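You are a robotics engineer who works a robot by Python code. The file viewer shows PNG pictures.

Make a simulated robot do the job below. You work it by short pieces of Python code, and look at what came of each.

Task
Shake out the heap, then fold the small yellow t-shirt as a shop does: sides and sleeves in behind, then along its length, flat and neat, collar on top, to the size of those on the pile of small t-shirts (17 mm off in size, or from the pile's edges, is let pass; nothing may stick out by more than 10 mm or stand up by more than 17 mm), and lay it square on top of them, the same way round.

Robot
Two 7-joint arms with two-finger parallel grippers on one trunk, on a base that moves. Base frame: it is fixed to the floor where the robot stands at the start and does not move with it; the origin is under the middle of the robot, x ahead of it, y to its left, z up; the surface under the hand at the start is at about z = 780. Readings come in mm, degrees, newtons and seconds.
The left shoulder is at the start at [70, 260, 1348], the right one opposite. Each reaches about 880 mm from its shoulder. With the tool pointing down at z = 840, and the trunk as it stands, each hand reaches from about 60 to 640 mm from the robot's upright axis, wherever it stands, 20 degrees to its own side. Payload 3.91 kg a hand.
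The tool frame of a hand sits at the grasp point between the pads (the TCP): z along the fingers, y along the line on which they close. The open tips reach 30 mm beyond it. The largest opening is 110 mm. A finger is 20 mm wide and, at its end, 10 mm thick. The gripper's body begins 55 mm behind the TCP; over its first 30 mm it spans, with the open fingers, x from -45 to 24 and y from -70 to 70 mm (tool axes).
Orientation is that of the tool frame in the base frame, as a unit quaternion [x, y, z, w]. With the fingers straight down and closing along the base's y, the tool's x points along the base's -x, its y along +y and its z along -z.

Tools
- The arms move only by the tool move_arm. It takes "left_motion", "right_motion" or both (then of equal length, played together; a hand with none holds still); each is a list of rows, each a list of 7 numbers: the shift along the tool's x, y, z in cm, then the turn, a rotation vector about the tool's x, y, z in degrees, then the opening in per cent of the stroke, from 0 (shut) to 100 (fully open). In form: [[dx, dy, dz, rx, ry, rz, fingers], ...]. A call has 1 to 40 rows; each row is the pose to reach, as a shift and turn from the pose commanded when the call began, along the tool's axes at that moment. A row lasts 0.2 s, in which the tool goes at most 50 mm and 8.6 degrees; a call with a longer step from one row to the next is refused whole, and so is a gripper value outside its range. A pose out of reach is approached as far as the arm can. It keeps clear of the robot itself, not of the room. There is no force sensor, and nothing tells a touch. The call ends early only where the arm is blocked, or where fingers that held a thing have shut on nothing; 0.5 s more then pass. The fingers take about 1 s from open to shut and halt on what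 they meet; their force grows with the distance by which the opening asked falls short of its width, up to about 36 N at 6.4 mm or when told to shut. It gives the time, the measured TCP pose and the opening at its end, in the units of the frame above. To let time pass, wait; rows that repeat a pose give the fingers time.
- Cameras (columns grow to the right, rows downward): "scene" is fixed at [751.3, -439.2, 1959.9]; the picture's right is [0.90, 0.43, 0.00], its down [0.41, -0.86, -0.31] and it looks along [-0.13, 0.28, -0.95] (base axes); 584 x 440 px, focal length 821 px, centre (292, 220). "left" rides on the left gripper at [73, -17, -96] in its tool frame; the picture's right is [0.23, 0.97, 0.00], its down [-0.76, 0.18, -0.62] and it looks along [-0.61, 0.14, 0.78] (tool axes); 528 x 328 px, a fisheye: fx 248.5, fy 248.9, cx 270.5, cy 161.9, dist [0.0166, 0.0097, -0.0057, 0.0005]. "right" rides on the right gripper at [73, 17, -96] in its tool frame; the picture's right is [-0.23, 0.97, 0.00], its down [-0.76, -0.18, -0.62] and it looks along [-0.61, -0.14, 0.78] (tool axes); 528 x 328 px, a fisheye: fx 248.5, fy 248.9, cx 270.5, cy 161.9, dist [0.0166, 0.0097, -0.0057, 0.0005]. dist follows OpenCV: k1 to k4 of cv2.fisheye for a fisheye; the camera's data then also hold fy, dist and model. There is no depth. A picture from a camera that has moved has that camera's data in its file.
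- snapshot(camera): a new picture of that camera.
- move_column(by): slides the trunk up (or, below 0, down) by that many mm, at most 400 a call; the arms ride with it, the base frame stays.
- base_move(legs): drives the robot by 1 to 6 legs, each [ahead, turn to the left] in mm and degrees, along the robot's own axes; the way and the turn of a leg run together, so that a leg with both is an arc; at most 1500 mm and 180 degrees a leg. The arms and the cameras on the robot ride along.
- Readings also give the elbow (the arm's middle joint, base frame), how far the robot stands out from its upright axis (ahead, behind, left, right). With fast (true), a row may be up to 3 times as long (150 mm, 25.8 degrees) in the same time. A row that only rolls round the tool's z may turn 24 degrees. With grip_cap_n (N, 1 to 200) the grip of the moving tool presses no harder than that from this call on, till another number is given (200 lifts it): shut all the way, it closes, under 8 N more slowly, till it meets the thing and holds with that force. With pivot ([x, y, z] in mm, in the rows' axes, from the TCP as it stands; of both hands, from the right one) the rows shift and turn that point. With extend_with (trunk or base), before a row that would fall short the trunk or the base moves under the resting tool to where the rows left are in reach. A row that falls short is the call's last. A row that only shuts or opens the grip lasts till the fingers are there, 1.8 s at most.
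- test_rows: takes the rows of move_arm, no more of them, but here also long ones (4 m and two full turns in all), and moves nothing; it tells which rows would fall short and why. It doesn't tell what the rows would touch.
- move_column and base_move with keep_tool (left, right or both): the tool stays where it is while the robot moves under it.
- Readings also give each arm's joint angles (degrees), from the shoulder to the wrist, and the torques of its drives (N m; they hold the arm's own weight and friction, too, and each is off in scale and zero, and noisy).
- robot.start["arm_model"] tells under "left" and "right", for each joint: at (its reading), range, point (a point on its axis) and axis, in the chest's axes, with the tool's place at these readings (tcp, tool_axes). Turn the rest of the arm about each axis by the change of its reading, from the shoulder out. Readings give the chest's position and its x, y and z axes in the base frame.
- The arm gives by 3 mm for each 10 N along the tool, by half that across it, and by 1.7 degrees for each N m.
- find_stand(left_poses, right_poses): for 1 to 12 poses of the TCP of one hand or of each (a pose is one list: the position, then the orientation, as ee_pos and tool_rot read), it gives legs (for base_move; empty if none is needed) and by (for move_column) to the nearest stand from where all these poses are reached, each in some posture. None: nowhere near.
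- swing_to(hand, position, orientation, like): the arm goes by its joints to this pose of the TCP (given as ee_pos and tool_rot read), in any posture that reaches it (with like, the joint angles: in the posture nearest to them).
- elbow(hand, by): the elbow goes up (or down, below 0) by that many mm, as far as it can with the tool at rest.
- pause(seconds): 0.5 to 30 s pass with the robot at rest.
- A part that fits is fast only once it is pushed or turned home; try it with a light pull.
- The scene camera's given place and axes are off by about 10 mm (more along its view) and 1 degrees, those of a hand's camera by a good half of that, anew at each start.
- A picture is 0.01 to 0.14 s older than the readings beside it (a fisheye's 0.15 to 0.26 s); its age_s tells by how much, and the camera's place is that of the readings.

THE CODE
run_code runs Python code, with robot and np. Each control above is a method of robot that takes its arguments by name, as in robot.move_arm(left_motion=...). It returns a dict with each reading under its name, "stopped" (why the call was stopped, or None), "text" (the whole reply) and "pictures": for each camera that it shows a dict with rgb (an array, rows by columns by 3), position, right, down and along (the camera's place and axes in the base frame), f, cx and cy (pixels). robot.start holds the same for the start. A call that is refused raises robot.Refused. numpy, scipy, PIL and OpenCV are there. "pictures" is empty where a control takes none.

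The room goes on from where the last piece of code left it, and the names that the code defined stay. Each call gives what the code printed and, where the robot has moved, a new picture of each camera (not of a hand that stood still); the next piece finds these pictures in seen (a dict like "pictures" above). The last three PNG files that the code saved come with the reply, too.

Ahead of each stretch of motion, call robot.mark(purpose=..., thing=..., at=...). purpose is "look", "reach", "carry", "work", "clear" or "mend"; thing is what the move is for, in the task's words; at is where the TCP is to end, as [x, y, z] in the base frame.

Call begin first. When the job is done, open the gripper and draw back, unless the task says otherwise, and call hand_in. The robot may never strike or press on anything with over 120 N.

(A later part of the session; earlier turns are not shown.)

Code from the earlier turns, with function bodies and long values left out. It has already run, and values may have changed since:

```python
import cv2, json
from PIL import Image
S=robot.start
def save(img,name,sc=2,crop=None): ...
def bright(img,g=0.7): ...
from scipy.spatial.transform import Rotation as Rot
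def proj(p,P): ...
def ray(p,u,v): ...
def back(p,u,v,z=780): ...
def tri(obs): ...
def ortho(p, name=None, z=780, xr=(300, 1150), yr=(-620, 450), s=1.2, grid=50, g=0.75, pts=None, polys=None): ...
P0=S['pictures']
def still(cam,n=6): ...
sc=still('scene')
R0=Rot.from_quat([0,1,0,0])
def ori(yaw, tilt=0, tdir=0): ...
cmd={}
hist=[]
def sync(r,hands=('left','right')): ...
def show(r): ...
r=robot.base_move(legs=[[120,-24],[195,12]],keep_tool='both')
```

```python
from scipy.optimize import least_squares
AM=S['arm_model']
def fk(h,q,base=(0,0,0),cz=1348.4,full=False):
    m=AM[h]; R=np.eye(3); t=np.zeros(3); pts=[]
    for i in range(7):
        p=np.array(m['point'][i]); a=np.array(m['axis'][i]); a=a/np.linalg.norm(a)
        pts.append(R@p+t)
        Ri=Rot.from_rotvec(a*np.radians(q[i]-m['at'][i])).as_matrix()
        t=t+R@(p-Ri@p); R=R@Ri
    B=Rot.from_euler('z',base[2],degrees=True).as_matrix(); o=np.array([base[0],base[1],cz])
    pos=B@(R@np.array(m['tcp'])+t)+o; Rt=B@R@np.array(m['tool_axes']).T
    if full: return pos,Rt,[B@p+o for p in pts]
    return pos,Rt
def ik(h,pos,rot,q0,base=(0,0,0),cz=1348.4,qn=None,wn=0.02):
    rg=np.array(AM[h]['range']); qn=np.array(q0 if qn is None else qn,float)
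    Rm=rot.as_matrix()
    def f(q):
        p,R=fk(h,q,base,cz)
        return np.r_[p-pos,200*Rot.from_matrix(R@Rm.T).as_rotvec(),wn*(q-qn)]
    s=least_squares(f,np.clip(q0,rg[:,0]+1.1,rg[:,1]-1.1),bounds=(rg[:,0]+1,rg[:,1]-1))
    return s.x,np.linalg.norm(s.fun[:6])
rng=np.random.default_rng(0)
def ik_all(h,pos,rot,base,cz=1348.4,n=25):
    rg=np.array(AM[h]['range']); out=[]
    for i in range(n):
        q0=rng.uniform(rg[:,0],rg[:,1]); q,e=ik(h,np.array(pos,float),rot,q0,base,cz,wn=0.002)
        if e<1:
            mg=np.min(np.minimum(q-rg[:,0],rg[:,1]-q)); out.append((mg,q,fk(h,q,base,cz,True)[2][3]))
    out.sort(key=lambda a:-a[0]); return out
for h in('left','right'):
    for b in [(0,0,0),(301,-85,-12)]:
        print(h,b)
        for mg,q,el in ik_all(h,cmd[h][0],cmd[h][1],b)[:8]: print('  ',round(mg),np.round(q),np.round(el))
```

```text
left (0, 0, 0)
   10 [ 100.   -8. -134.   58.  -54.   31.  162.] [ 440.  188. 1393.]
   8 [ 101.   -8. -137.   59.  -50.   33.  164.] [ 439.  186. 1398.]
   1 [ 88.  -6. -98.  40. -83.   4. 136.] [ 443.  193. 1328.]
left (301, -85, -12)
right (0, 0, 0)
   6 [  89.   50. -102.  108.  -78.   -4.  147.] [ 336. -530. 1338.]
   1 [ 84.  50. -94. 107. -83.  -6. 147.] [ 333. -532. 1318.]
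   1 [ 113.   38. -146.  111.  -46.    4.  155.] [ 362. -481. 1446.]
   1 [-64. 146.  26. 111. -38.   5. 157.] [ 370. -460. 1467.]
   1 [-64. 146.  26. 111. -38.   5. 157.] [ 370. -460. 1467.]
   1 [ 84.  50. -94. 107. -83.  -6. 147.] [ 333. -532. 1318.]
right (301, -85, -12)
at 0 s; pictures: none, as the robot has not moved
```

```python
def rodr(a,th):
    K=np.array([[0,-a[2],a[1]],[a[2],0,-a[0]],[-a[1],a[0],0]])
    return np.eye(3)+np.sin(th)[:,None,None]*K+(1-np.cos(th))[:,None,None]*(K@K)
def fkb(h,Q):
    m=AM[h];n=len(Q);R=np.tile(np.eye(3),(n,1,1));t=np.zeros((n,3));P=[];A=[]
    for i in range(7):
        p=np.array(m['point'][i]);a=np.array(m['axis'][i]);a=a/np.linalg.norm(a)
        P.append(R@p+t);A.append(R@a)
        Ri=rodr(a,np.radians(Q[:,i]-m['at'][i]))
        t=t+np.einsum('nij,nj->ni',R,p-Ri@p);R=R@Ri
    return R@np.array(m['tcp'])+t,R@np.array(m['tool_axes']).T,np.stack(P,1),np.stack(A,1)
def ikb(h,pos,rot,base,cz,Q0=None,n=60,it=50,mid=0.0):
    rg=np.array(AM[h]['range']);B=Rot.from_euler('z',base[2],degrees=True).as_matrix();o=np.array([base[0],base[1],cz])
    pt=B.T@(np.array(pos,float)-o);Rt=B.T@rot.as_matrix()
    Q=rng.uniform(rg[:,0],rg[:,1],(n,7)) if Q0 is None else np.array(Q0,float).reshape(-1,7)
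    for k in range(it):
        p,R,P,A=fkb(h,Q)
        e=np.c_[pt-p,200*Rot.from_matrix(Rt@R.transpose(0,2,1)).as_rotvec()]
        J=np.concatenate([np.cross(A,p[:,None]-P),200*A],2).transpose(0,2,1)
        W=np.ones_like(Q)
        for rep in range(2):
            Jw=J*W[:,None,:]
            dq=np.einsum('nji,nj->ni',Jw,np.linalg.solve(Jw@Jw.transpose(0,2,1)+100*np.eye(6),e[...,None])[...,0])
            W=W*~(((Q<=rg[:,0]+1.01)&(dq<0))|((Q>=rg[:,1]-1.01)&(dq>0)))
        dq=np.degrees(dq);dq*=np.minimum(1,20/(np.abs(dq).max(1,keepdims=True)+1e-9))
        Q=np.clip(Q+dq,rg[:,0]+1,rg[:,1]-1)
    p,R,P,A=fkb(h,Q)
    e=np.linalg.norm(np.c_[pt-p,200*Rot.from_matrix(Rt@R.transpose(0,2,1)).as_rotvec()],axis=1)
    mg=np.minimum(Q-rg[:,0],rg[:,1]-Q).min(1)
    return Q,e,mg,P[:,3]@B.T+o
def best(h,pos,rot,base,cz=1348):
    Q,e,mg,el=ikb(h,pos,rot,base,cz)
    ok=np.where((e<2)&(Q[:,1]<115))[0]
    if len(ok)==0: return None
    i=ok[np.argmax(mg[ok])]; return round(mg[i]),np.round(Q[i]),np.round(el[i])
B=(301,-85,-12)
import time;t0=time.time()
for h,y in(('left',-70),('right',-260)):
  for yaw in(-90,0,90,180):
    print(h,'yaw',yaw)
    for x,z,tl in[(600,810,0),(600,1000,20),(700,1280,60),(700,1280,90),(900,1220,60),(750,1020,45),(520,810,0),(520,810,30),(920,810,0),(920,810,30)]:
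        print('   ',x,z,tl,best(h,(x,y,z),ori(yaw,tl,0),B))
print(time.time()-t0)
```

```text
left yaw -90
    600 810 0 (17, array([  68.,    1., -130.,  107.,  -57.,  -32.,  116.]), array([ 758.,   69., 1191.]))
    600 1000 20 None
    700 1280 60 None
    700 1280 90 None
    900 1220 60 (9, array([ 126.,   -4., -134.,  121.,  -75.,  -35.,  137.]), array([ 722.,   43., 1554.]))
    750 1020 45 (1, array([  49.,   24.,  -92.,  130.,   11., -114.,   -0.]), array([ 714.,  223., 1114.]))
    520 810 0 (14, array([ -11.,   10.,  -48.,  115.,  -10., -101.,  -19.]), array([381., 206., 974.]))
    520 810 30 (10, array([ -31.,   -8.,  -52.,  109.,   74.,  -35., -113.]), array([ 238.,  113., 1019.]))
    920 810 0 (23, array([ 45.,   0., -22.,  36., -54., -70.,  -9.]), array([ 703.,   87., 1100.]))
    920 810 30 (40, array([ 46.,  17., -74.,  69., -37., -58.,  25.]), array([ 707.,  176., 1096.]))
left yaw 0
    600 810 0 (13, array([  -2.,    9.,  -50.,  109.,   20., -102.,   43.]), array([435., 188., 970.]))
    600 1000 20 None
    700 1280 60 None
    700 1280 90 None
    900 1220 60 (2, array([ 133.,  -12., -145.,  122.,  -61.,  -32., -131.]), array([ 684.,    5., 1580.]))
    750 1020 45 (1, array([  34.,   22.,  -69.,  130.,  -13., -114.,   91.]), array([ 652.,  222., 1053.]))
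    520 810 0 (14, array([  -9.,   12.,  -54.,  115.,   -0., -101.,   67.]), array([397., 215., 974.]))
    520 810 30 (12, array([-33., -11., -48., 109.,  70., -34., -25.]), array([ 225.,  104., 1028.]))
    920 810 0 (23, array([ 43.,  -0., -18.,  39., -50., -74.,  75.]), array([ 693.,   86., 1090.]))
    920 810 30 (40, array([ 47.,  17., -76.,  69., -38., -57., 118.]), array([ 712.,  175., 1102.]))
left yaw 90
    600 810 0 (14, array([  70.,   -0., -133.,  107.,  -54.,  -31.,  -63.]), array([ 760.,   58., 1201.]))
    600 1000 20 None
    700 1280 60 None
    700 1280 90 None
    900 1220 60 (10, array([ 128.,   -6., -137.,  122.,  -71.,  -34.,  -42.]), array([ 711.,   33., 1563.]))
    750 1020 45 None
    520 810 0 (16, array([  60.,   -4., -128.,  112.,  -68.,  -41.,  -50.]), array([ 723.,   41., 1144.]))
    520 810 30 (11, array([-34., -12., -46., 110.,  68., -33.,  65.]), array([ 217.,   97., 1034.]))
    920 810 0 (22, array([  70.,   -1., -125.,   37.,  -53.,   13., -120.]), array([ 759.,   52., 1205.]))
    920 810 30 (38, array([  58.,   15.,  -96.,   68.,  -43.,  -48., -132.]), array([ 745.,  157., 1146.]))
left yaw 180
    600 810 0 (21, array([  66.,    3., -126.,  107.,  -60.,  -33.,   24.]), array([ 755.,   80., 1180.]))
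    600 1000 20 None
    700 1280 60 None
    700 1280 90 None
    900 1220 60 (7, array([ 125.,   -3., -132.,  121.,  -77.,  -35.,   47.]), array([ 728.,   49., 1548.]))
    750 1020 45 (1, array([  26.,   18.,  -57.,  130.,  -26., -114.,  -88.]), array([ 615.,  208., 1024.]))
    520 810 0 (16, array([  60.,   -4., -128.,  112.,  -68.,  -41.,   40.]), array([ 723.,   41., 1144.]))
    520 810 30 (10, array([-35., -13., -45., 110.,  67., -33., 154.]), array([ 214.,   94., 1037.]))
    920 810 0 (23, array([  45.,    0.,  -22.,   36.,  -54.,  -71., -100.]), array([ 701.,   87., 1099.]))
    920 810 30 (39, array([ 43.,  16., -68.,  70., -34., -61., -73.]), array([ 694.,  178., 1083.]))
right yaw -90
    600 810 0 (22, array([  64.,   12., -118.,  104.,  -62.,  -32., -102.]), array([ 629., -476., 1173.]))
    600 1000 20 (2, array([ 105.,  -16., -141.,  142.,  -55.,  -44.,  -45.]), array([ 685., -305., 1417.]))
    700 1280 60 None
    700 1280 90 None
    900 1220 60 (22, array([ 43.,   3., -39., 114.,  11., -93., 112.]), array([ 587., -413., 1090.]))
    750 1020 45 (18, array([  57.,   24., -107.,  126.,   61.,  -94.,  126.]), array([ 578., -537., 1144.]))
    520 810 0 (15, array([ -10.,   15.,  -46.,  117.,   19., -100.,  107.]), array([ 258., -421.,  979.]))
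    520 810 30 (25, array([-21.,  16., -56., 119.,  58., -56.,  74.]), array([ 186., -409.,  995.]))
    920 810 0 None
    920 810 30 (25, array([ 39.,   2., -51.,  54., -20., -52., 147.]), array([ 564., -396., 1064.]))
right yaw 0
    600 810 0 (13, array([  -6.,    2.,  -29.,  108.,   -3., -102.,   20.]), array([ 305., -353.,  969.]))
    600 1000 20 (1, array([ 108.,  -20., -146.,  142.,  -46.,  -45., -137.]), array([ 678., -280., 1434.]))
    700 1280 60 None
    700 1280 90 None
    900 1220 60 (22, array([ 42.,   2., -36., 114.,   3., -93.,  26.]), array([ 584., -406., 1086.]))
    750 1020 45 (18, array([ 10.,  -3., -16., 126., -63., -94.,  67.]), array([ 416., -346.,  982.]))
    520 810 0 (15, array([ -17.,    6.,  -27.,  117.,  -15., -100.,   30.]), array([ 229., -361.,  979.]))
    520 810 30 (25, array([-21.,  16., -55., 119.,  57., -56., -16.]), array([ 183., -405.,  996.]))
    920 810 0 None
    920 810 30 (28, array([ 50.,   5., -77.,  51., -31., -41.,  89.]), array([ 605., -417., 1112.]))
right yaw 90
    600 810 0 (19, array([  70.,    8., -128.,  105.,  -54.,  -29.,   82.]), array([ 650., -457., 1201.]))
    600 1000 20 (2, array([ 108.,  -19., -145.,  142.,  -48.,  -45.,  134.]), array([ 680., -286., 1430.]))
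    700 1280 60 None
    700 1280 90 None
    900 1220 60 (22, array([ 43.,   2., -37., 114.,   5., -93., -65.]), array([ 585., -407., 1086.]))
    750 1020 45 (18, array([  56.,   24., -106.,  126.,   60.,  -93.,  -54.]), array([ 576., -537., 1142.]))
    520 810 0 (17, array([  60.,   12., -122.,  115.,  -67.,  -43.,   90.]), array([ 613., -473., 1145.]))
    520 810 30 (25, array([ -21.,   16.,  -55.,  119.,   58.,  -56., -106.]), array([ 184., -407.,  996.]))
    920 810 0 None
    920 810 30 (28, array([ 51.,   5., -78.,  51., -31., -40.,   1.]), array([ 608., -417., 1115.]))
right yaw 180
    600 810 0 (24, array([  66.,   11., -122.,  105.,  -60.,  -31.,  -11.]), array([ 636., -471., 1182.]))
    600 1000 20 (2, array([ 107.,  -19., -145.,  142.,  -49.,  -45.,   44.]), array([ 680., -287., 1429.]))
    700 1280 60 None
    700 1280 90 None
    900 1220 60 (26, array([ 117.,    8., -121.,  112.,  -55.,  -44.,   -2.]), array([ 646., -453., 1506.]))
    750 1020 45 (18, array([  12.,    4.,  -25.,  126.,  -50.,  -93., -116.]), array([ 418., -386.,  984.]))
    520 810 0 (15, array([ -14.,   11.,  -37.,  117.,    2., -100., -156.]), array([ 240., -393.,  978.]))
    520 810 30 (20, array([-35.,  -2., -28., 120.,  34., -52., 152.]), array([ 129., -284., 1025.]))
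    920 810 0 None
    920 810 30 (28, array([ 52.,   5., -81.,  51., -32., -39., -86.]), array([ 611., -418., 1119.]))
3.2723655700683594
at 0 s; pictures: none, as the robot has not moved
```

```python
def mgs(h,pos,rot,B,cz=1348):
    Q,e,mg,el=ikb(h,pos,rot,B,cz,n=40,it=35)
    ok=(e<2)&(Q[:,1]<115)
    return int(mg[ok].max()) if ok.any() else -1
cases=[(600,810,0),(620,950,15),(680,1100,40),(750,1280,60),(750,1280,80),(900,1230,60),(750,1020,45),(630,900,30),(520,810,0),(520,810,30),(800,810,0),(860,810,0),(920,810,0),(920,810,30)]
print(cases)
for B in [(100,-100,-10),(150,-120,-10),(200,-150,0),(240,-150,0)]:
  for cz in (1230,1348,1425):
    print(B,cz)
    for h,y,yaw in(('left',-60,-90),('right',-280,90)):
        print('   ',h[0],[mgs(h,(x,y,z),ori(yaw,tl,0),B,cz) for x,z,tl in cases])
```

```text
[(600, 810, 0), (620, 950, 15), (680, 1100, 40), (750, 1280, 60), (750, 1280, 80), (900, 1230, 60), (750, 1020, 45), (630, 900, 30), (520, 810, 0), (520, 810, 30), (800, 810, 0), (860, 810, 0), (920, 810, 0), (920, 810, 30)]
(100, -100, -10) 1230
    l [14, 20, 10, 17, 11, 28, 12, 12, 9, 11, 17, -1, -1, -1]
    r [22, 23, 27, 25, 26, 27, 28, 17, 15, 23, -1, -1, -1, -1]
(100, -100, -10) 1348
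    l [20, 16, 8, 13, 16, 35, 28, 25, 26, 31, -1, -1, -1, -1]
    r [26, 21, 21, 21, 35, 30, 36, 33, 27, 43, -1, -1, -1, -1]
(100, -100, -10) 1425
    l [27, 17, 16, 13, 18, 43, 42, 41, 27, 43, -1, -1, -1, -1]
    r [23, 27, 27, 32, 37, 30, 39, 41, 26, 46, -1, -1, -1, -1]
(150, -120, -10) 1230
    l [4, 18, 13, 13, 9, 22, 16, 5, 8, 8, 12, 22, -1, 34]
    r [24, 20, 22, 9, 22, 29, 23, 15, 17, 18, 10, -1, -1, -1]
(150, -120, -10) 1348
    l [22, 18, 14, 5, 8, 27, 22, 22, 22, 27, 22, -1, -1, -1]
    r [21, 23, 23, 22, 26, 32, 31, 29, 13, 38, -1, -1, -1, -1]
(150, -120, -10) 1425
    l [28, 15, 11, 8, 10, 36, 35, 36, 24, 41, -1, -1, -1, -1]
    r [25, 20, 22, 22, 28, 34, 40, 42, 30, 46, -1, -1, -1, -1]
(200, -150, 0) 1230
    l [5, 13, 10, 15, 3, 26, 18, 13, 20, 8, 23, 12, -1, 28]
    r [17, 11, 6, 17, 7, 16, 13, 11, 16, 8, 21, 19, -1, 33]
(200, -150, 0) 1348
    l [21, 7, 13, 13, 8, 26, 20, 22, 21, 27, 18, -1, -1, 11]
    r [23, 20, 5, 7, 8, 26, 24, 24, 13, 28, 21, -1, -1, 21]
(200, -150, 0) 1425
    l [29, 14, 11, 6, 10, 29, 34, 37, 26, 28, -1, -1, -1, -1]
    r [25, 20, 13, 8, 11, 35, 37, 39, 27, 37, 8, -1, -1, -1]
(240, -150, 0) 1230
    l [9, 8, 3, 11, 5, 13, 15, 7, 2, 5, 19, 20, 14, 31]
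    r [20, 4, -1, 10, 2, 18, 9, 4, 11, 5, 25, 18, 14, 35]
(240, -150, 0) 1348
    l [20, 8, 6, 8, 3, 20, 17, 19, 19, 23, 22, 15, -1, 26]
    r [26, 16, 2, 4, 1, 20, 20, 20, 14, 25, 26, 20, -1, 31]
(240, -150, 0) 1425
    l [23, 14, 7, 3, 2, 28, 29, 32, 28, 21, 17, -1, -1, -1]
    r [25, 15, 10, 4, 4, 30, 31, 34, 29, 35, 22, -1, -1, -1]
at 0 s; pictures: none, as the robot has not moved
```

```python
robot.mark(purpose='reach',thing='heap of the small yellow t-shirt',at=[832,-92,1036])
r=robot.base_move(legs=[[30,-40],[190,0],[30,40]]); last=r
sync(r); show(r); print(r['text'][-200:])
```

```text
t 6.4 stopped None base [192.5, -139.3, -0.8] chest [194.9, -140.5, 1348.4]
left [827.3, -95.9, 1036.7] err [0. 0. 0.] 0.0 w 110.0 j [46.8, -15.5, -11.7, 66.7, -4.4, -115.1, 23.3] elb [552.0, 8.0, 1122.0]
right [666.6, -497.0, 1020.0] err [0. 0. 0.] 0.0 w 110.0 j [95.0, 48.9, -111.7, 108.6, -71.9, -2.5, 148.7] elb [528.0, -671.0, 1361.0]
ading: [192.5, -139.3, -0.8]
stands out: [680.0, 280.0, 330.0, 600.0]
chest position: [194.9, -140.5, 1348.4]
chest axes: [[0.9999, -0.0139, 0.0001], [0.0139, 0.9999, 0.0005], [-0.0001, -0.0005, 1.0]]
at 6 s; pictures: scene, right, left
```

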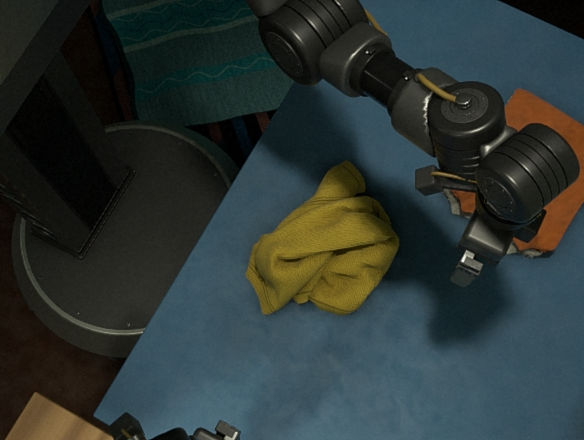

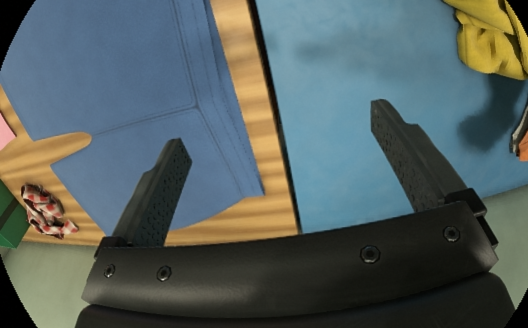

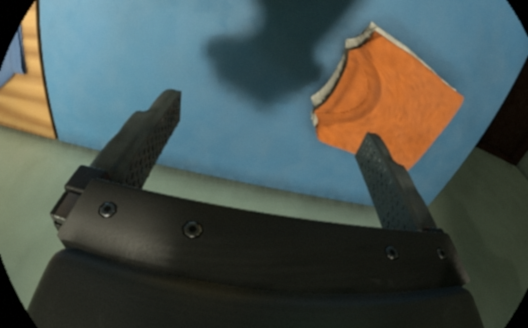

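```python
P1={c:still(c,4) for c in('scene','left','right')}
ortho(P1['left'],'l.png');ortho(P1['right'],'r.png')
def rows_for(h,traj):
    p0,r0,w0=cmd[h]; out=[]
    for p,rr,w in traj:
        out.append([float(v) for v in np.r_[r0.inv().apply(np.array(p)-p0)/10,np.degrees((r0.inv()*rr).as_rotvec()),np.clip(w/1.1,0,100)]])
    return out
from scipy.interpolate import PchipInterpolator
from scipy.spatial.transform import Slerp
def path(h,keys,n=None,v=42,w=7.5,ease=True,start=None):
    """keys: list of (pos,rot,width[,weight]); smooth path through them"""
    ks=[start or cmd[h]]+[(np.array(k[0],float),k[1],k[2]) for k in keys]
    seg=[max(np.linalg.norm(b[0]-a[0])/v,np.degrees((a[1].inv()*b[1]).magnitude())/w,0.05) for a,b in zip(ks,ks[1:])]
    T=np.r_[0,np.cumsum(seg)]
    if n is None: n=int(np.ceil(T[-1]*(1.12 if ease else 1)))+(1 if ease else 0)
    u=np.arange(1,n+1)/n
    if ease:
        a=min(0.5,1.2/n); vv=np.minimum(1,np.minimum((np.arange(n)+.5)/n/a,(1-(np.arange(n)+.5)/n)/a)); u=np.cumsum(vv)/vv.sum()
    t=np.clip(u*T[-1],0,T[-1])
    Pp=PchipInterpolator(T,np.array([k[0] for k in ks]))(t)
    Rr=Slerp(T,Rot.concatenate([k[1] for k in ks]))(t); Ww=np.interp(t,T,[k[2] for k in ks])
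    return [(Pp[i],Rr[i],Ww[i]) for i in range(n)]
def both(kl,kr,**kw):
    n=max(len(path('left',kl,**kw)),len(path('right',kr,**kw)))
    return path('left',kl,n=n,**kw),path('right',kr,n=n,**kw)
def args(L,R):
    a={}
    if L: a['left_motion']=rows_for('left',L)
    if R: a['right_motion']=rows_for('right',R)
    return a
def test(L=None,R=None):
    t=robot.test_rows(**args(L,R)); print(t['text']); return t
def go(L=None,R=None,quiet=False,**kw):
    global last
    r=robot.move_arm(**args(L,R),**kw); last=r
    if L: cmd['left']=L[-1]
    if R: cmd['right']=R[-1]
    hist.append(r)
    if not quiet or r['stopped']: show(r)
    ex=[l for l in r['text'].split('\n') if not l.startswith(('time_s','left_','right_','trunk','robot x','stands','chest'))]
    if ex: print('>>',ex)
    return r
L,R=both([((585,-45,900),ori(-70),50)],[((590,-265,900),ori(70),50)])
print(len(L)); test(L,R);
```

```text
12
left hand would fall short: row 1, 2, 3, 4, 5, 6, 7, 8, 9, 10, 11, 12 (row 1: joint 6 at its end (1 is at the shoulder); short by 10.0 mm and 2.0 degrees; another posture of the arm reaches the last pose; with extend_with the robot looks for a place from which the rows are in reach)
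at 6 s; pictures: scene, l.png, r.png
```

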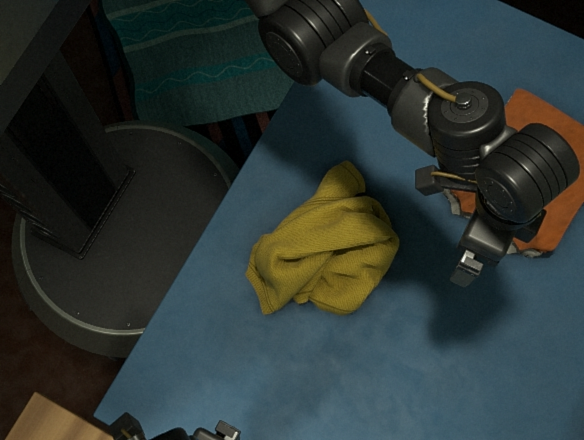

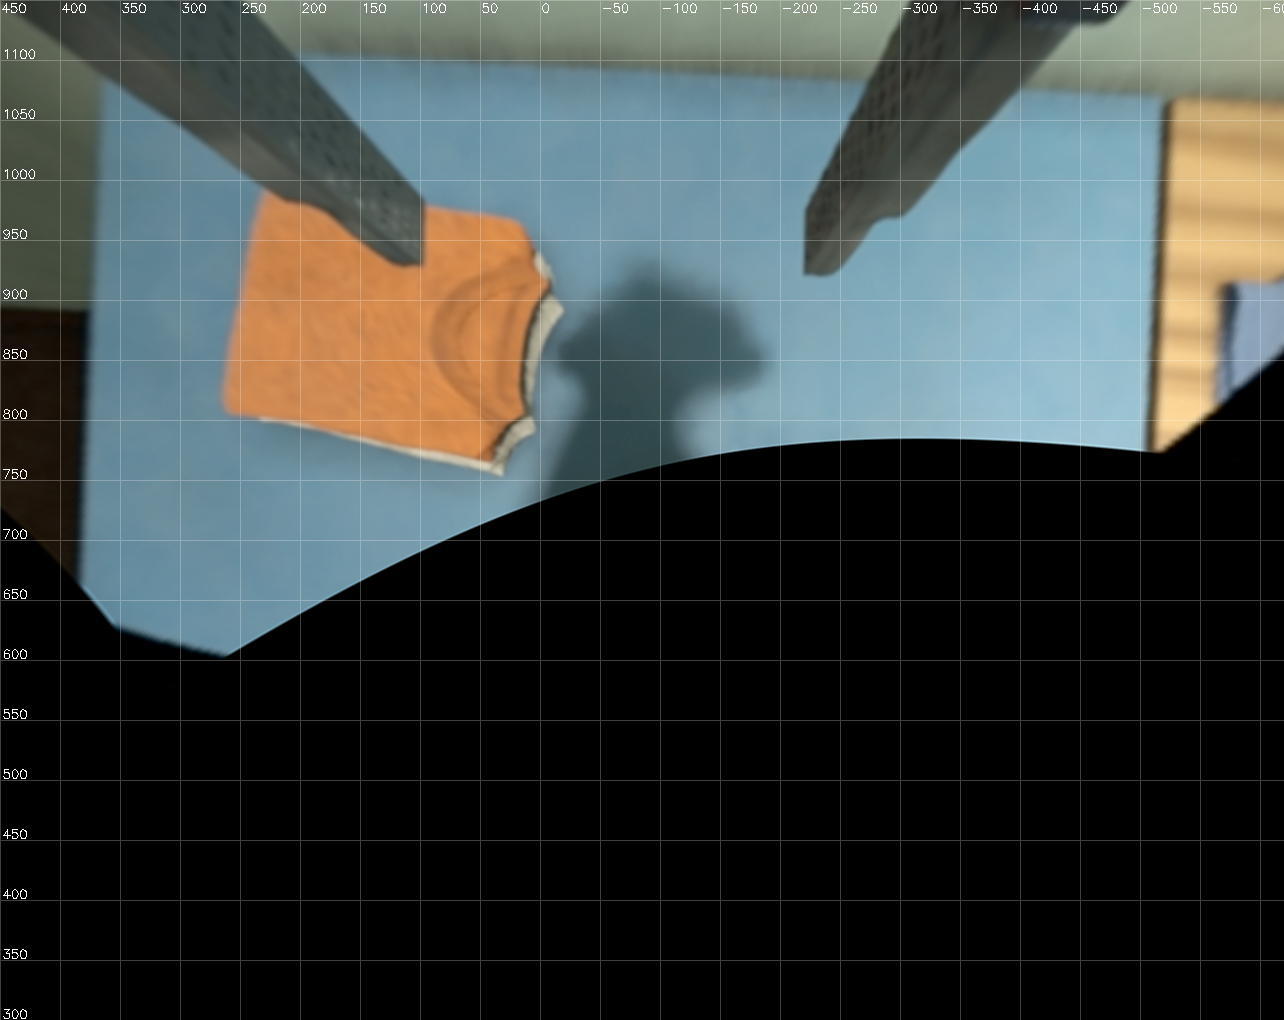

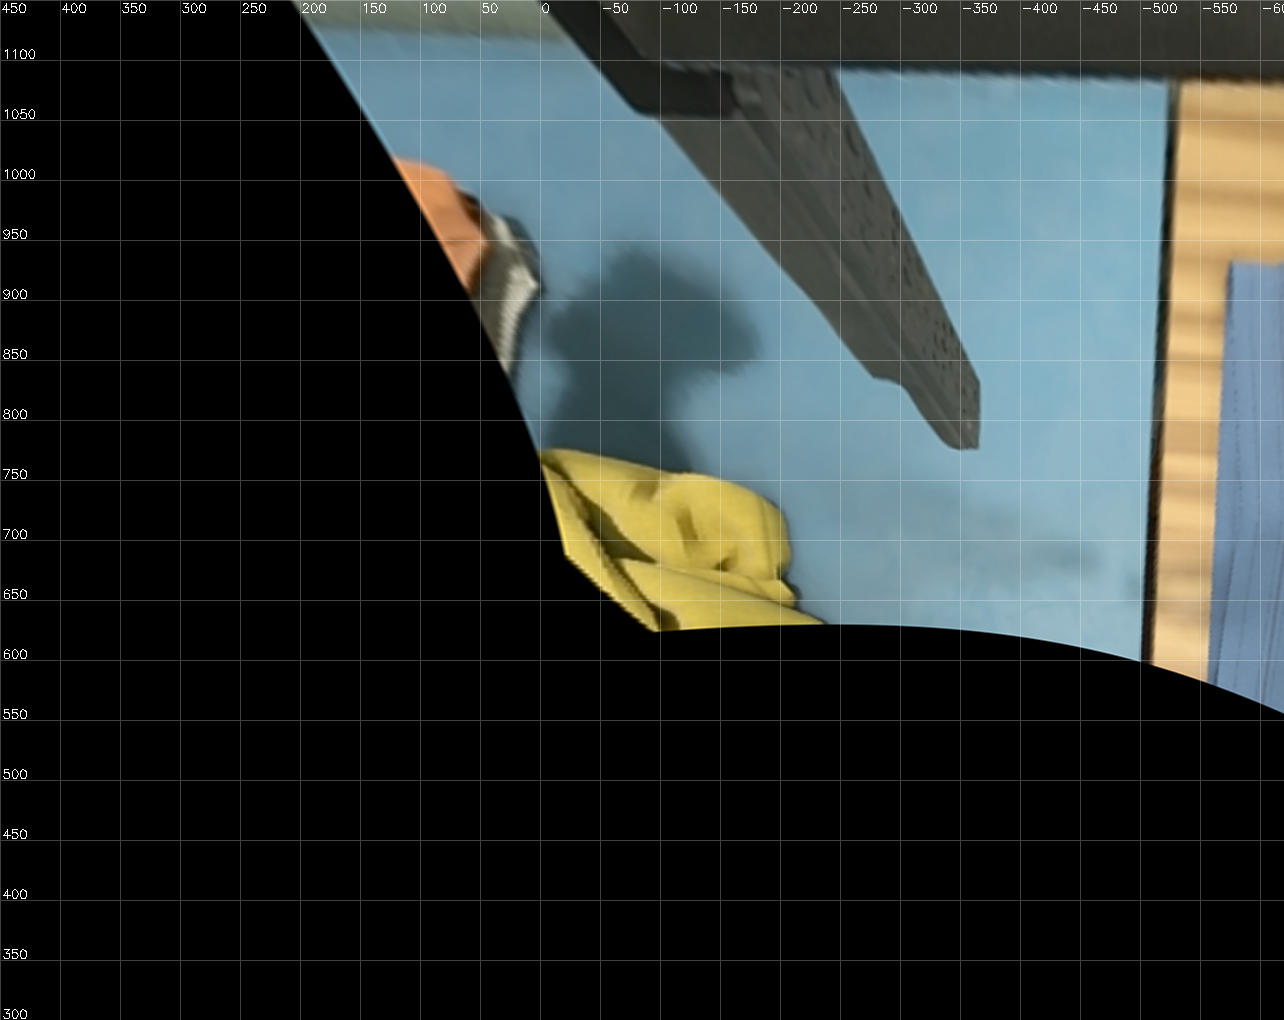

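```python
L,R=both([((770,-85,985),ori(-15,20),95),((660,-65,915),ori(-70,18),70),((595,-55,880),ori(-110,8),60)],[((600,-300,890),ori(85,0),60)])
print(len(L)); test(L,R);
```

```text
19
left hand would fall short: row 8, 9, 10, 11, 12, 13, 14, 15, 16, 17, 18, 19 (row 8: the arm would meet the robot's body; short by 17.0 mm and 7.0 degrees; another posture of the arm reaches the last pose; with extend_with the robot looks for a place from which the rows are in reach)
at 6 s; pictures: scene
```

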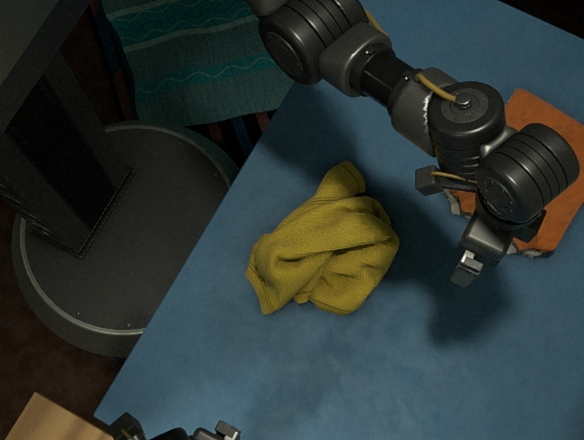

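```python
def curB(): 
    c=last['chest position']; return (c[0],c[1],last['robot x, y, heading'][2]),c[2]
def track(h,traj,Q0,B=None,cz=None):
    if B is None: B,cz=curB()
    Q=np.array(Q0,float).reshape(-1,7); worst=np.zeros(len(Q)); mm=np.full(len(Q),999.); log=[]
    for p,rr,w in traj:
        Q,e,mg,el=ikb(h,p,rr,B,cz,Q0=Q,it=6); worst=np.maximum(worst,e); mm=np.minimum(mm,mg); log.append((Q.copy(),e,el))
    return worst,mm,log
B,cz=curB()
for h,st,y,yaw in(('left',((595,-55,880),ori(-110,0),60),-40,-90),('right',((600,-300,890),ori(85,0),60),-280,90)):
    Q,e,mg,el=ikb(h,st[0],st[1],B,cz,n=150)
    ok=np.where((e<1)&(Q[:,1]<115))[0]; ok=ok[np.argsort(el[ok,2])][::max(1,len(ok)//16)]
    s0=(np.array(st[0],float),st[1],60)
    tr=path(h,[((595,y,810),ori(yaw),0),((640,y,950),ori(yaw,20),0),((720,y,1120),ori(yaw,45),0),((800,y,1290),ori(yaw,60),0),((900,y,1220),ori(yaw,60),0),((720,y,980),ori(yaw,35),0),((530,y,815),ori(yaw,10),0)],start=s0)
    w,m,log=track(h,tr,Q[ok])
    print(h)
    for i,k in enumerate(ok): print(np.round(Q[k]),np.round(el[k]),'err',round(w[i]),'margin',round(m[i]),'top',np.round(log[len(log)//2][0][i]),'end',np.round(log[-1][0][i]))
```

```text
42. 980.] err 5 margin 1 top [ 51.   6. -34. 110.  -1. -99. -54.] end [ -2.  12. -44. 111.   4. -94. -48.]
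[  10.    3.  -40.  106.   23. -114.  -91.] [360. 120. 980.] err 5 margin 1 top [ 52.   7. -35. 110.   0. -99. -55.] end [ -2.  13. -44. 111.   5. -94. -49.]
[  10.    3.  -40.  106.   23. -114.  -91.] [360. 120. 980.] err 5 margin 1 top [ 52.   7. -35. 110.   0. -99. -55.] end [ -2.  13. -44. 111.   5. -94. -49.]
[  10.    3.  -40.  106.   23. -114.  -91.] [360. 120. 980.] err 5 margin 1 top [ 52.   7. -35. 110.   0. -99. -55.] end [ -2.  13. -44. 111.   5. -94. -49.]
[  10.    3.  -40.  106.   23. -114.  -91.] [360. 120. 980.] err 5 margin 1 top [ 52.   7. -35. 110.   0. -99. -55.] end [ -2.  13. -44. 111.   5. -94. -49.]
[ 64.  14. -95. 100. -83. -27.  67.] [ 603.  176. 1179.] err 0 margin 1 top [ 116.   14. -111.  105.  -71.  -40.   92.] end [  67.    8. -126.  108.  -61.  -43.  101.]
[ 64.  14. -96. 101. -82. -27.  67.] [ 604.  176. 1181.] err 0 margin 1 top [ 116.   14. -111.  105.  -71.  -40.   92.] end [  67.    8. -126.  108.  -61.  -43.  101.]
[ 65.  14. -98. 101. -80. -26.  67.] [ 608.  175. 1188.] err 0 margin 1 top [ 116.   14. -111.  105.  -71.  -40.   92.] end [  67.    8. -126.  108.  -61.  -43.  101.]
[  67.   14. -100.  101.  -79.  -25.   68.] [ 611.  173. 1194.] err 0 margin 1 top [ 116.   14. -111.  105.  -71.  -40.   92.] end [  67.    8. -126.  108.  -61.  -43.  101.]
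[  67.   13. -102.  101.  -78.  -25.   68.] [ 613.  172. 1199.] err 0 margin 1 top [ 116.   14. -111.  105.  -71.  -40.   92.] end [  67.    8. -126.  108.  -61.  -43.  101.]
[  71.   13. -107.  102.  -73.  -23.   70.] [ 621.  167. 1216.] err 0 margin 1 top [ 116.   14. -111.  105.  -71.  -40.   92.] end [  67.    8. -126.  108.  -61.  -43.  101.]
[  81.    7. -125.  104.  -57.  -16.   75.] [ 640.  136. 1275.] err 0 margin 2 top [ 116.   14. -112.  106.  -70.  -39.   92.] end [  67.    7. -126.  108.  -61.  -43.  101.]
[  86.    4. -133.  105.  -49.  -14.   78.] [ 645.  114. 1301.] err 0 margin 11 top [ 122.   11. -121.  106.  -63.  -36.   95.] end [  72.    3. -134.  109.  -54.  -41.  104.]
[  89.    1. -138.  105.  -44.  -12.   80.] [ 646.   99. 1316.] err 0 margin 8 top [ 125.    8. -127.  107.  -58.  -34.   97.] end [  74.    0. -139.  109.  -50.  -39.  107.]
[  92.   -3. -144.  106.  -36.  -11.   83.] [ 645.   74. 1336.] err 0 margin 1 top [ 130.    4. -135.  108.  -51.  -32.  101.] end [  77.   -4. -145.  110.  -44.  -38.  110.]
[  93.   -4. -146.  106.  -35.  -10.   84.] [ 644.   68. 1340.] err 0 margin 1 top [ 130.    4. -135.  108.  -51.  -32.  101.] end [  77.   -4. -145.  110.  -44.  -38.  110.]
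[  93.   -4. -146.  106.  -34.  -10.   84.] [ 644.   68. 1340.] err 0 margin 1 top [ 130.    4. -135.  108.  -51.  -32.  101.] end [  77.   -4. -145.  110.  -44.  -38.  110.]
right
[ 64.  24. -93. 106. -83. -27.  85.] [ 580. -530. 1189.] err 0 margin 1 top [ 111.   20. -108.  104.  -66.  -42.   80.] end [  66.   15. -123.  110.  -60.  -45.   93.]
[ 64.  24. -94. 106. -82. -27.  85.] [ 581. -530. 1191.] err 0 margin 1 top [ 111.   20. -108.  104.  -66.  -42.   80.] end [  66.   15. -123.  110.  -60.  -45.   93.]
[ 64.  24. -94. 106. -82. -26.  85.] [ 582. -530. 1191.] err 0 margin 1 top [ 111.   20. -108.  104.  -66.  -42.   80.] end [  66.   15. -123.  110.  -60.  -45.   93.]
[ 65.  24. -95. 106. -82. -26.  85.] [ 582. -530. 1193.] err 0 margin 1 top [ 111.   20. -108.  104.  -66.  -42.   80.] end [  66.   15. -123.  110.  -60.  -45.   93.]
[ 65.  24. -95. 106. -82. -26.  85.] [ 583. -530. 1194.] err 0 margin 1 top [ 111.   20. -108.  104.  -66.  -42.   80.] end [  66.   15. -123.  110.  -60.  -45.   93.]
[ 66.  24. -97. 106. -80. -26.  86.] [ 586. -529. 1199.] err 0 margin 1 top [ 111.   20. -108.  104.  -66.  -42.   80.] end [  66.   15. -123.  110.  -60.  -45.   93.]
[ 66.  24. -97. 106. -80. -26.  86.] [ 586. -529. 1199.] err 0 margin 1 top [ 111.   20. -108.  104.  -66.  -42.   80.] end [  66.   15. -123.  110.  -60.  -45.   93.]
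[ 66.  24. -97. 106. -80. -25.  86.] [ 587. -529. 1201.] err 0 margin 1 top [ 111.   20. -108.  104.  -66.  -42.   80.] end [  66.   15. -123.  110.  -60.  -45.   93.]
[ 67.  24. -98. 106. -79. -25.  86.] [ 587. -529. 1202.] err 0 margin 1 top [ 111.   20. -108.  104.  -66.  -42.   80.] end [  66.   15. -123.  110.  -60.  -45.   93.]
[ 67.  24. -98. 106. -79. -25.  86.] [ 587. -529. 1202.] err 0 margin 1 top [ 111.   20. -108.  104.  -66.  -42.   80.] end [  66.   15. -123.  110.  -60.  -45.   93.]
[ 67.  24. -98. 106. -79. -25.  86.] [ 588. -529. 1203.] err 0 margin 1 top [ 111.   20. -108.  104.  -66.  -42.   80.] end [  66.   15. -123.  110.  -60.  -45.   93.]
[  68.   23. -100.  106.  -78.  -25.   86.] [ 590. -528. 1208.] err 0 margin 1 top [ 111.   20. -108.  104.  -66.  -42.   80.] end [  66.   15. -123.  110.  -60.  -45.   93.]
[  69.   23. -101.  107.  -77.  -24.   87.] [ 592. -527. 1212.] err 0 margin 1 top [ 111.   20. -108.  104.  -66.  -42.   80.] end [  66.   15. -123.  110.  -60.  -45.   93.]
[  69.   23. -101.  107.  -77.  -24.   87.] [ 592. -527. 1212.] err 0 margin 1 top [ 111.   20. -108.  104.  -66.  -42.   80.] end [  66.   15. -123.  110.  -60.  -45.   93.]
[  69.   23. -101.  107.  -76.  -24.   87.] [ 593. -527. 1213.] err 0 margin 1 top [ 111.   20. -108.  104.  -66.  -42.   80.] end [  66.   15. -123.  110.  -60.  -45.   93.]
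[  69.   23. -102.  107.  -76.  -24.   87.] [ 593. -527. 1214.] err 0 margin 1 top [ 111.   20. -108.  104.  -66.  -42.   80.] end [  66.   15. -123.  110.  -60.  -45.   93.]
[  70.   23. -103.  107.  -75.  -24.   87.] [ 595. -526. 1219.] err 0 margin 1 top [ 111.   20. -108.  104.  -66.  -42.   80.] end [  66.   15. -123.  110.  -60.  -45.   93.]
[  71.   23. -105.  107.  -74.  -23.   87.] [ 597. -525. 1223.] err 0 margin 1 top [ 111.   20. -108.  104.  -66.  -42.   80.] end [  66.   14. -123.  110.  -60.  -45.   93.]
[  71.   23. -105.  107.  -74.  -23.   87.] [ 598. -524. 1223.] err 0 margin 1 top [ 111.   20. -108.  104.  -66.  -42.   80.] end [  66.   14. -123.  110.  -60.  -45.   93.]
[  74.   22. -110.  107.  -70.  -22.   88.] [ 605. -519. 1239.] err 0 margin 1 top [ 111.   20. -108.  104.  -66.  -42.   80.] end [  66.   15. -123.  110.  -60.  -45.   93.]
[  74.   22. -110.  107.  -69.  -22.   89.] [ 605. -519. 1240.] err 0 margin 1 top [ 111.   20. -108.  104.  -66.  -42.   80.] end [  66.   15. -123.  110.  -60.  -45.   93.]
[  78.   20. -116.  108.  -65.  -20.   90.] [ 613. -512. 1257.] err 0 margin 1 top [ 111.   20. -108.  104.  -66.  -42.   80.] end [  66.   15. -123.  110.  -60.  -45.   93.]
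[  79.   20. -117.  108.  -63.  -20.   90.] [ 615. -509. 1263.] err 0 margin 1 top [ 111.   20. -108.  104.  -66.  -42.   80.] end [  66.   14. -123.  110.  -60.  -45.   93.]
[  79.   20. -118.  108.  -63.  -19.   90.] [ 616. -508. 1265.] err 0 margin 1 top [ 111.   20. -108.  104.  -66.  -42.   80.] end [  66.   14. -123.  110.  -60.  -45.   93.]
[  83.   17. -126.  109.  -56.  -17.   93.] [ 625. -493. 1288.] err 0 margin 9 top [ 116.   17. -116.  104.  -61.  -40.   83.] end [  70.   11. -130.  111.  -55.  -44.   96.]
[  89.   13. -135.  109.  -47.  -15.   96.] [ 633. -468. 1317.] err 0 margin 8 top [ 123.   13. -127.  105.  -53.  -36.   88.] end [  74.    6. -139.  111.  -47.  -41.   99.]
[  91.   10. -141.  110.  -41.  -14.   97.] [ 637. -451. 1333.] err 0 margin 3 top [ 126.   10. -133.  106.  -48.  -35.   91.] end [  77.    3. -144.  111.  -43.  -40.  102.]
[  92.    9. -142.  110.  -40.  -14.   98.] [ 638. -448. 1335.] err 0 margin 2 top [ 127.   10. -134.  106.  -47.  -34.   91.] end [  77.    2. -145.  112.  -42.  -40.  102.]
[  93.    7. -145.  110.  -37.  -13.   99.] [ 639. -436. 1344.] err 0 margin 1 top [ 128.    8. -136.  106.  -45.  -34.   92.] end [  77.    1. -146.  112.  -41.  -40.  103.]
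[  94.    6. -146.  110.  -35.  -13.   99.] [ 639. -432. 1347.] err 0 margin 1 top [ 128.    8. -136.  106.  -45.  -34.   92.] end [  77.    1. -146.  112.  -41.  -40.  103.]
at 6 s; pictures: none, as the robot has not moved
```

```python
tp=np.array([595,-50,895.]); trot=ori(-110)
Q,e,mg,el=ikb('left',tp,trot,B,cz,Q0=[86,4,-131,105,-50,-14,78]); qL=Q[0]; print(np.round(qL),e)
q0=np.array(last['left_joint angles'])
zs=[]
for s in np.linspace(0,1,9):
    p,Rm=fk('left',q0+(qL-q0)*s,B,cz); print(np.round(p),np.round(Rm[:,2],2)); zs.append(p[2])
if min(zs)>880:
    robot.mark(purpose='reach',thing='left shoulder of the small yellow t-shirt',at=tp.tolist())
    r=robot.swing_to(hand='left',position=tp.tolist(),orientation=trot.as_quat().tolist(),like=qL.tolist()); last=r
    cmd['left']=(tp,trot,110); show(r)
    R=path('right',[((600,-305,895),ori(85,0),70)])
    robot.mark(purpose='reach',thing='right shoulder of the small yellow t-shirt',at=[600,-305,895])
    go(None,R)
```

```text
[  87.    5. -131.  107.  -51.  -14.   79.] [3.81586553e-13]
[ 828.  -95. 1037.] [ 0.01 -0.   -1.  ]
[ 877. -140. 1112.] [ 0.44  0.06 -0.9 ]
[ 887. -207. 1176.] [ 0.73 -0.04 -0.68]
[ 858. -282. 1203.] [ 0.84 -0.25 -0.48]
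[ 801. -337. 1181.] [ 0.77 -0.47 -0.42]
[ 737. -350. 1113.] [ 0.6  -0.61 -0.52]
[ 678. -304. 1021.] [ 0.39 -0.57 -0.72]
[ 632. -199.  939.] [ 0.19 -0.35 -0.92]
[595. -50. 895.] [ 0. -0. -1.]
t 10.2 stopped None base [192.5, -139.3, -0.8] chest [195.3, -140.0, 1348.2]
left [595.1, -49.6, 894.8] err [ 0.1  0.4 -0.2] 0.2 w 110.0 j [87.1, 5.2, -130.6, 107.1, -51.2, -13.8, 78.8] elb [646.0, 125.0, 1308.9]
right [666.9, -496.6, 1019.9] err [ 0.3  0.4 -0.1] 0.1 w 110.0 j [95.0, 48.9, -111.7, 108.6, -71.9, -2.5, 148.7] elb [528.0, -671.0, 1361.0]
t 13.4 stopped None base [192.5, -139.3, -0.8] chest [195.2, -140.1, 1348.0]
left [595.2, -50.3, 895.0] err [ 0.2 -0.3  0. ] 0.2 w 110.0 j [87.1, 5.1, -130.5, 107.1, -51.3, -13.8, 78.9] elb [646.0, 124.0, 1309.0]
right [600.0, -304.5, 894.4] err [ 0.   0.5 -0.6] 0.4 w 71.5 j [80.2, 19.9, -118.9, 109.1, -62.2, -18.7, 91.0] elb [617.0, -509.0, 1271.0]
>> ["right joints allow a turn about the tool's z of: [80.0, -270.0]"]
at 13 s; pictures: scene, right, left
```

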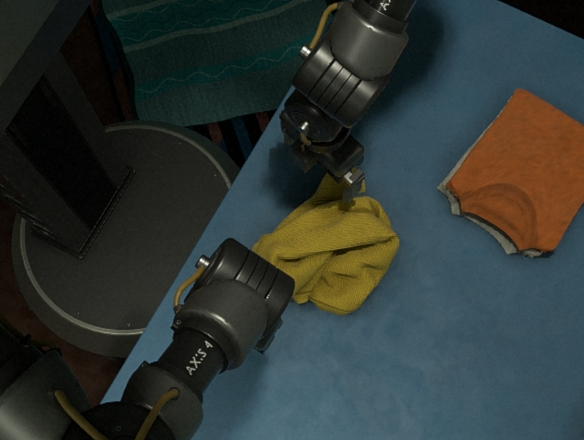

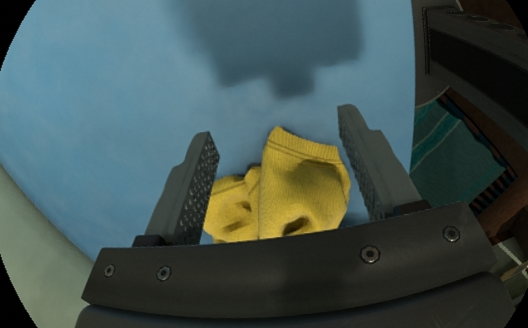

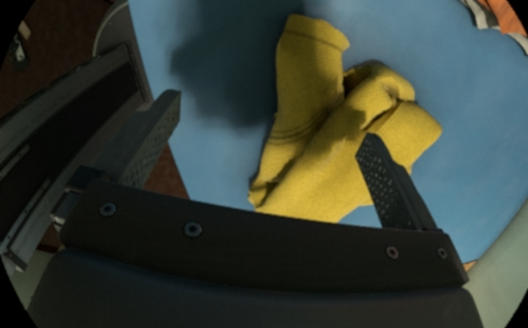

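```python
P2={c:still(c,5) for c in('scene','left','right')}
save(bright(P2['left']['rgb'],0.7)[::-1,::-1],'l.png',4.5,(60,90,320,328))
save(bright(P2['right']['rgb'],0.8)[::-1,::-1],'r.png',6,(160,70,340,220))
```

```text
at 13 s; pictures: l.png, r.png
```

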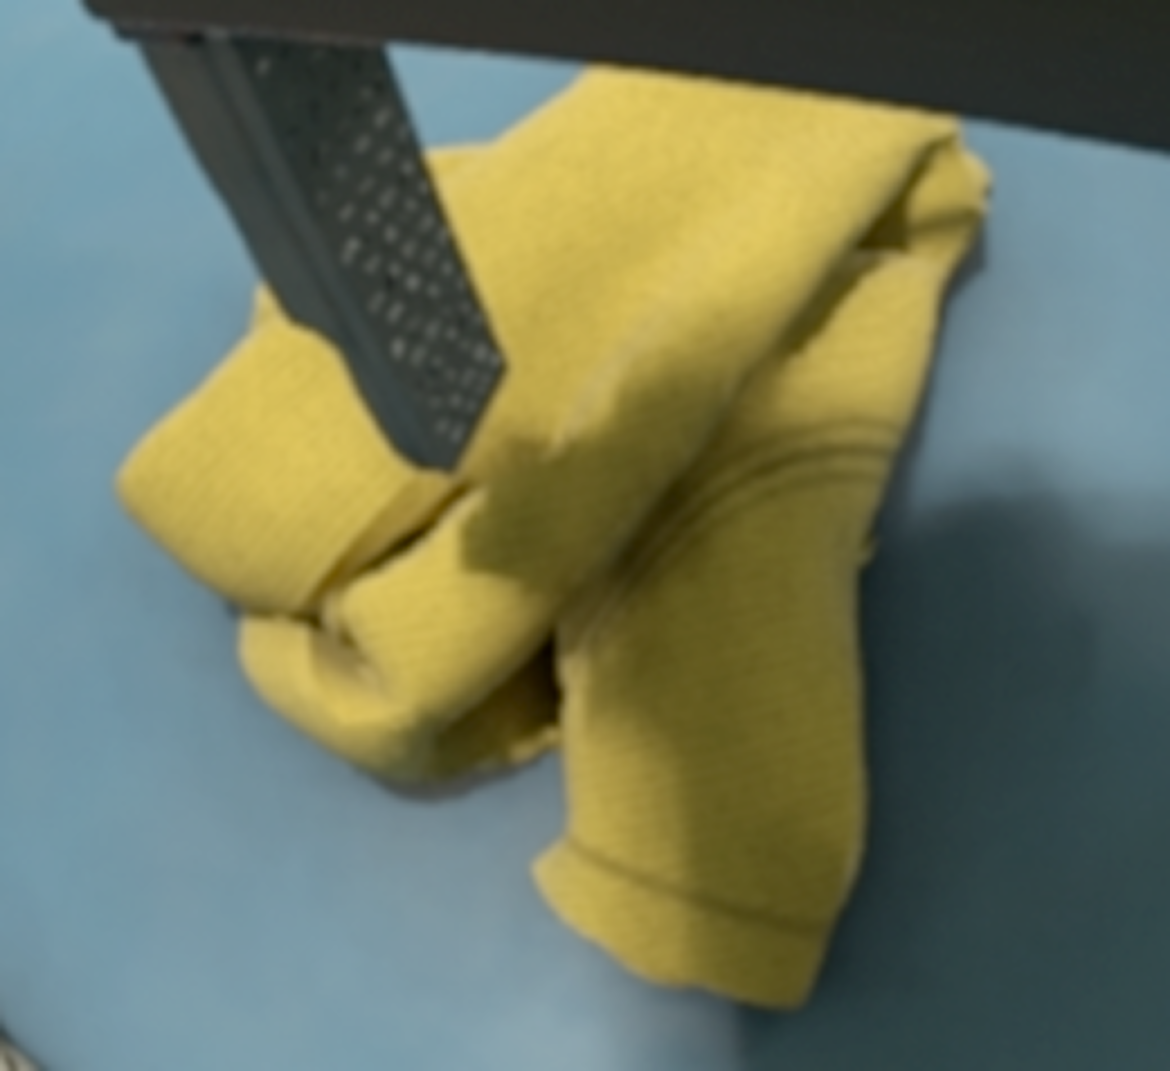

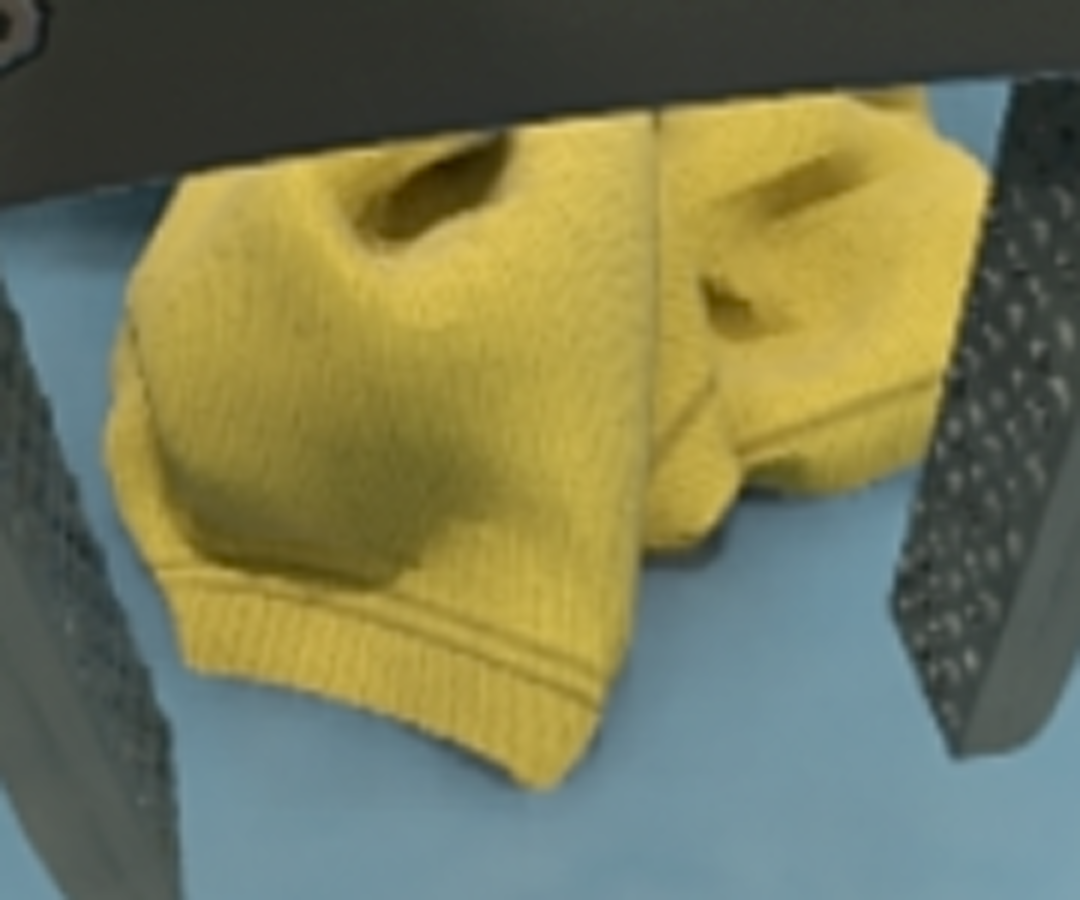

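```python
def pose_of(r,h): return np.array(r[h+'_ee_pos'],float),Rot.from_quat(r[h+'_tool_rot'])
def tips(r,h,w=None):
    p,R=pose_of(r,h); w=r[h+'_width'] if w is None else w
    return np.array([p+R.apply([x,s*w/2,30]) for s in(-1,1) for x in(10,-10)])
def zoom(p,c,half=20,sc=10,marks=None,g=0.7):
    u0=int(round(c[0]))-half; v0=int(round(c[1]))-half
    M=np.array([[1/sc,0,u0],[0,1/sc,v0]],float)
    im=cv2.warpAffine(bright(p['rgb'],g),M,(2*half*sc,2*half*sc),flags=cv2.INTER_CUBIC|cv2.WARP_INVERSE_MAP)
    for k in range(u0,u0+2*half):
        if k%10==0: cv2.line(im,((k-u0)*sc,0),((k-u0)*sc,8),(255,255,255),1); cv2.putText(im,str(k),((k-u0)*sc-12,20),0,0.4,(255,255,255),1)
    for k in range(v0,v0+2*half):
        if k%10==0: cv2.line(im,(0,(k-v0)*sc),(8,(k-v0)*sc),(255,255,255),1); cv2.putText(im,str(k),(10,(k-v0)*sc+4),0,0.4,(255,255,255),1)
    for m in (marks if marks is not None else []): cv2.drawMarker(im,(int(round((m[0]-u0)*sc)),int(round((m[1]-v0)*sc))),(255,0,0),cv2.MARKER_CROSS,9,1)
    return im
def sheet(ims,name,cols=4):
    while len(ims)%cols: ims=ims+[np.zeros_like(ims[0])]
    Image.fromarray(np.vstack([np.hstack(ims[i:i+cols]) for i in range(0,len(ims),cols)])).save(name)
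r2=last
ims=[]
for P,rr,h in((P0,S,'left'),(P0,S,'right'),(P2,r2,'left'),(P2,r2,'right')):
    uv=proj(P[h],tips(rr,h)); print(h,np.round(uv,1).tolist())
    ims+= [zoom(P[h],uv[:2].mean(0),25,7,uv),zoom(P[h],uv[2:].mean(0),25,7,uv)]
sheet(ims,'a.png')
```

```text
left [[179.6, 96.7], [178.6, 126.5], [361.0, 133.9], [348.5, 158.8]]
right [[180.2, 131.4], [192.6, 156.4], [361.1, 93.9], [362.3, 123.8]]
left [[180.2, 95.5], [179.0, 125.4], [361.9, 133.2], [349.3, 158.1]]
right [[209.8, 124.9], [220.9, 151.2], [330.1, 100.0], [333.3, 129.6]]
at 13 s; pictures: a.png
```

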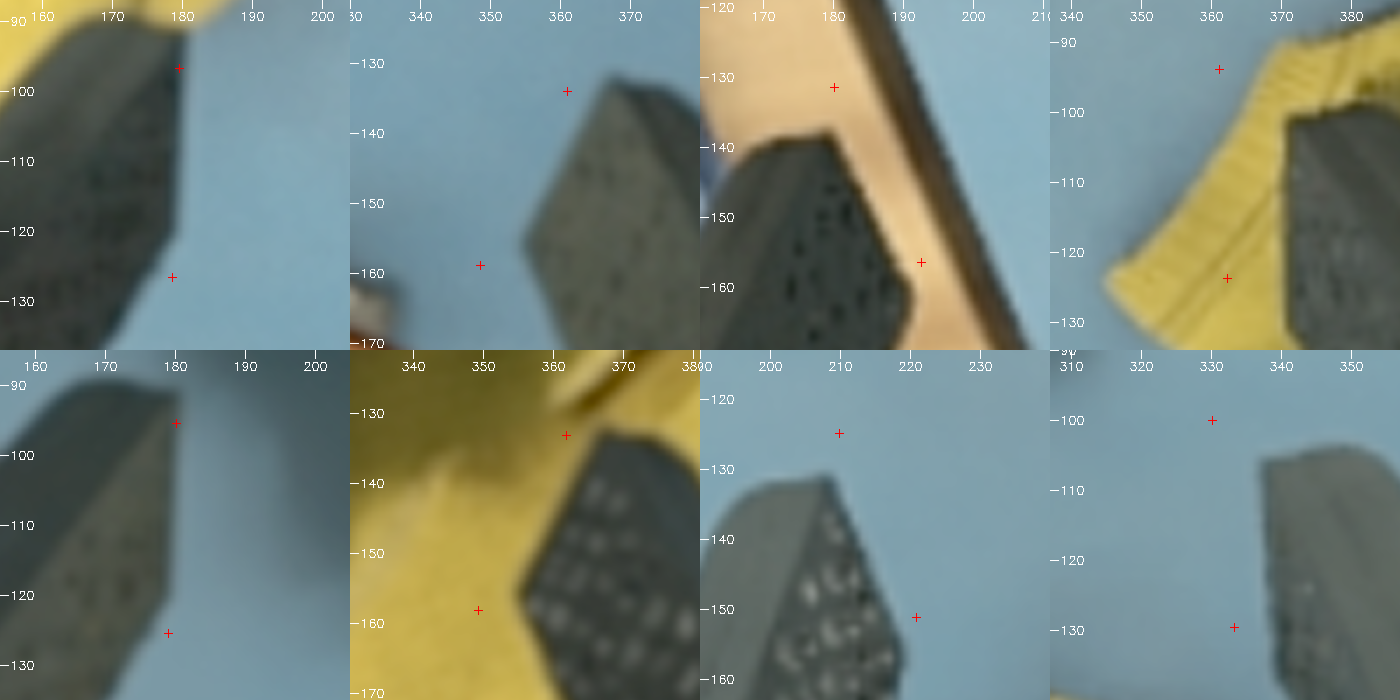

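```python
V={'s':P0['scene'],'l0':P0['left'],'r0':P0['right'],'l1':P1['left'],'r1':P1['right'],'l2':P2['left'],'r2':P2['right']}
V['s']=sc
items=[('C1','s',(264.3,313.8)),('C1','r0',(345,124)),('C1','r2',(276.6,125.4)),
('C2','s',(245,272.6)),('C2','r2',(336.6,146.6)),('C2','r0',(369,90)),
('S1','s',(346,160)),('S1','l0',(238,28)),('S1','l2',(288.5,15)),('S1','r0',(482,110)),
('S2','s',(364.5,192)),('S2','l0',(213,54.5)),('S2','l2',(349,44.5)),
('T1','s',(93.3,415.7)),('T1','r0',(169,66)),('T2','l0',(481.6,38.5)),
('G1','s',(436.8,187.6)),('G1','l0',(238,118.5)),('G1','l1',(372,22)),('G1','l2',(462,10)),
('G2','s',(506.5,253.6)),('G2','l0',(200,176)),('G2','l1',(310,98)),('G2','r1',(510,152)),
('O1','s',(517.5,88)),('O1','l0',(340,174)),('O1','l1',(464,98)),('O1','r0',(524,175))]
ims=[]
for n,v,c in items:
    im=zoom(V[v],c,12,9,[c]); cv2.putText(im,n+v,(120,205),0,0.6,(255,255,255),1); ims.append(im)
sheet(ims,'a.png',6)
```

```text
at 13 s; pictures: a.png
```

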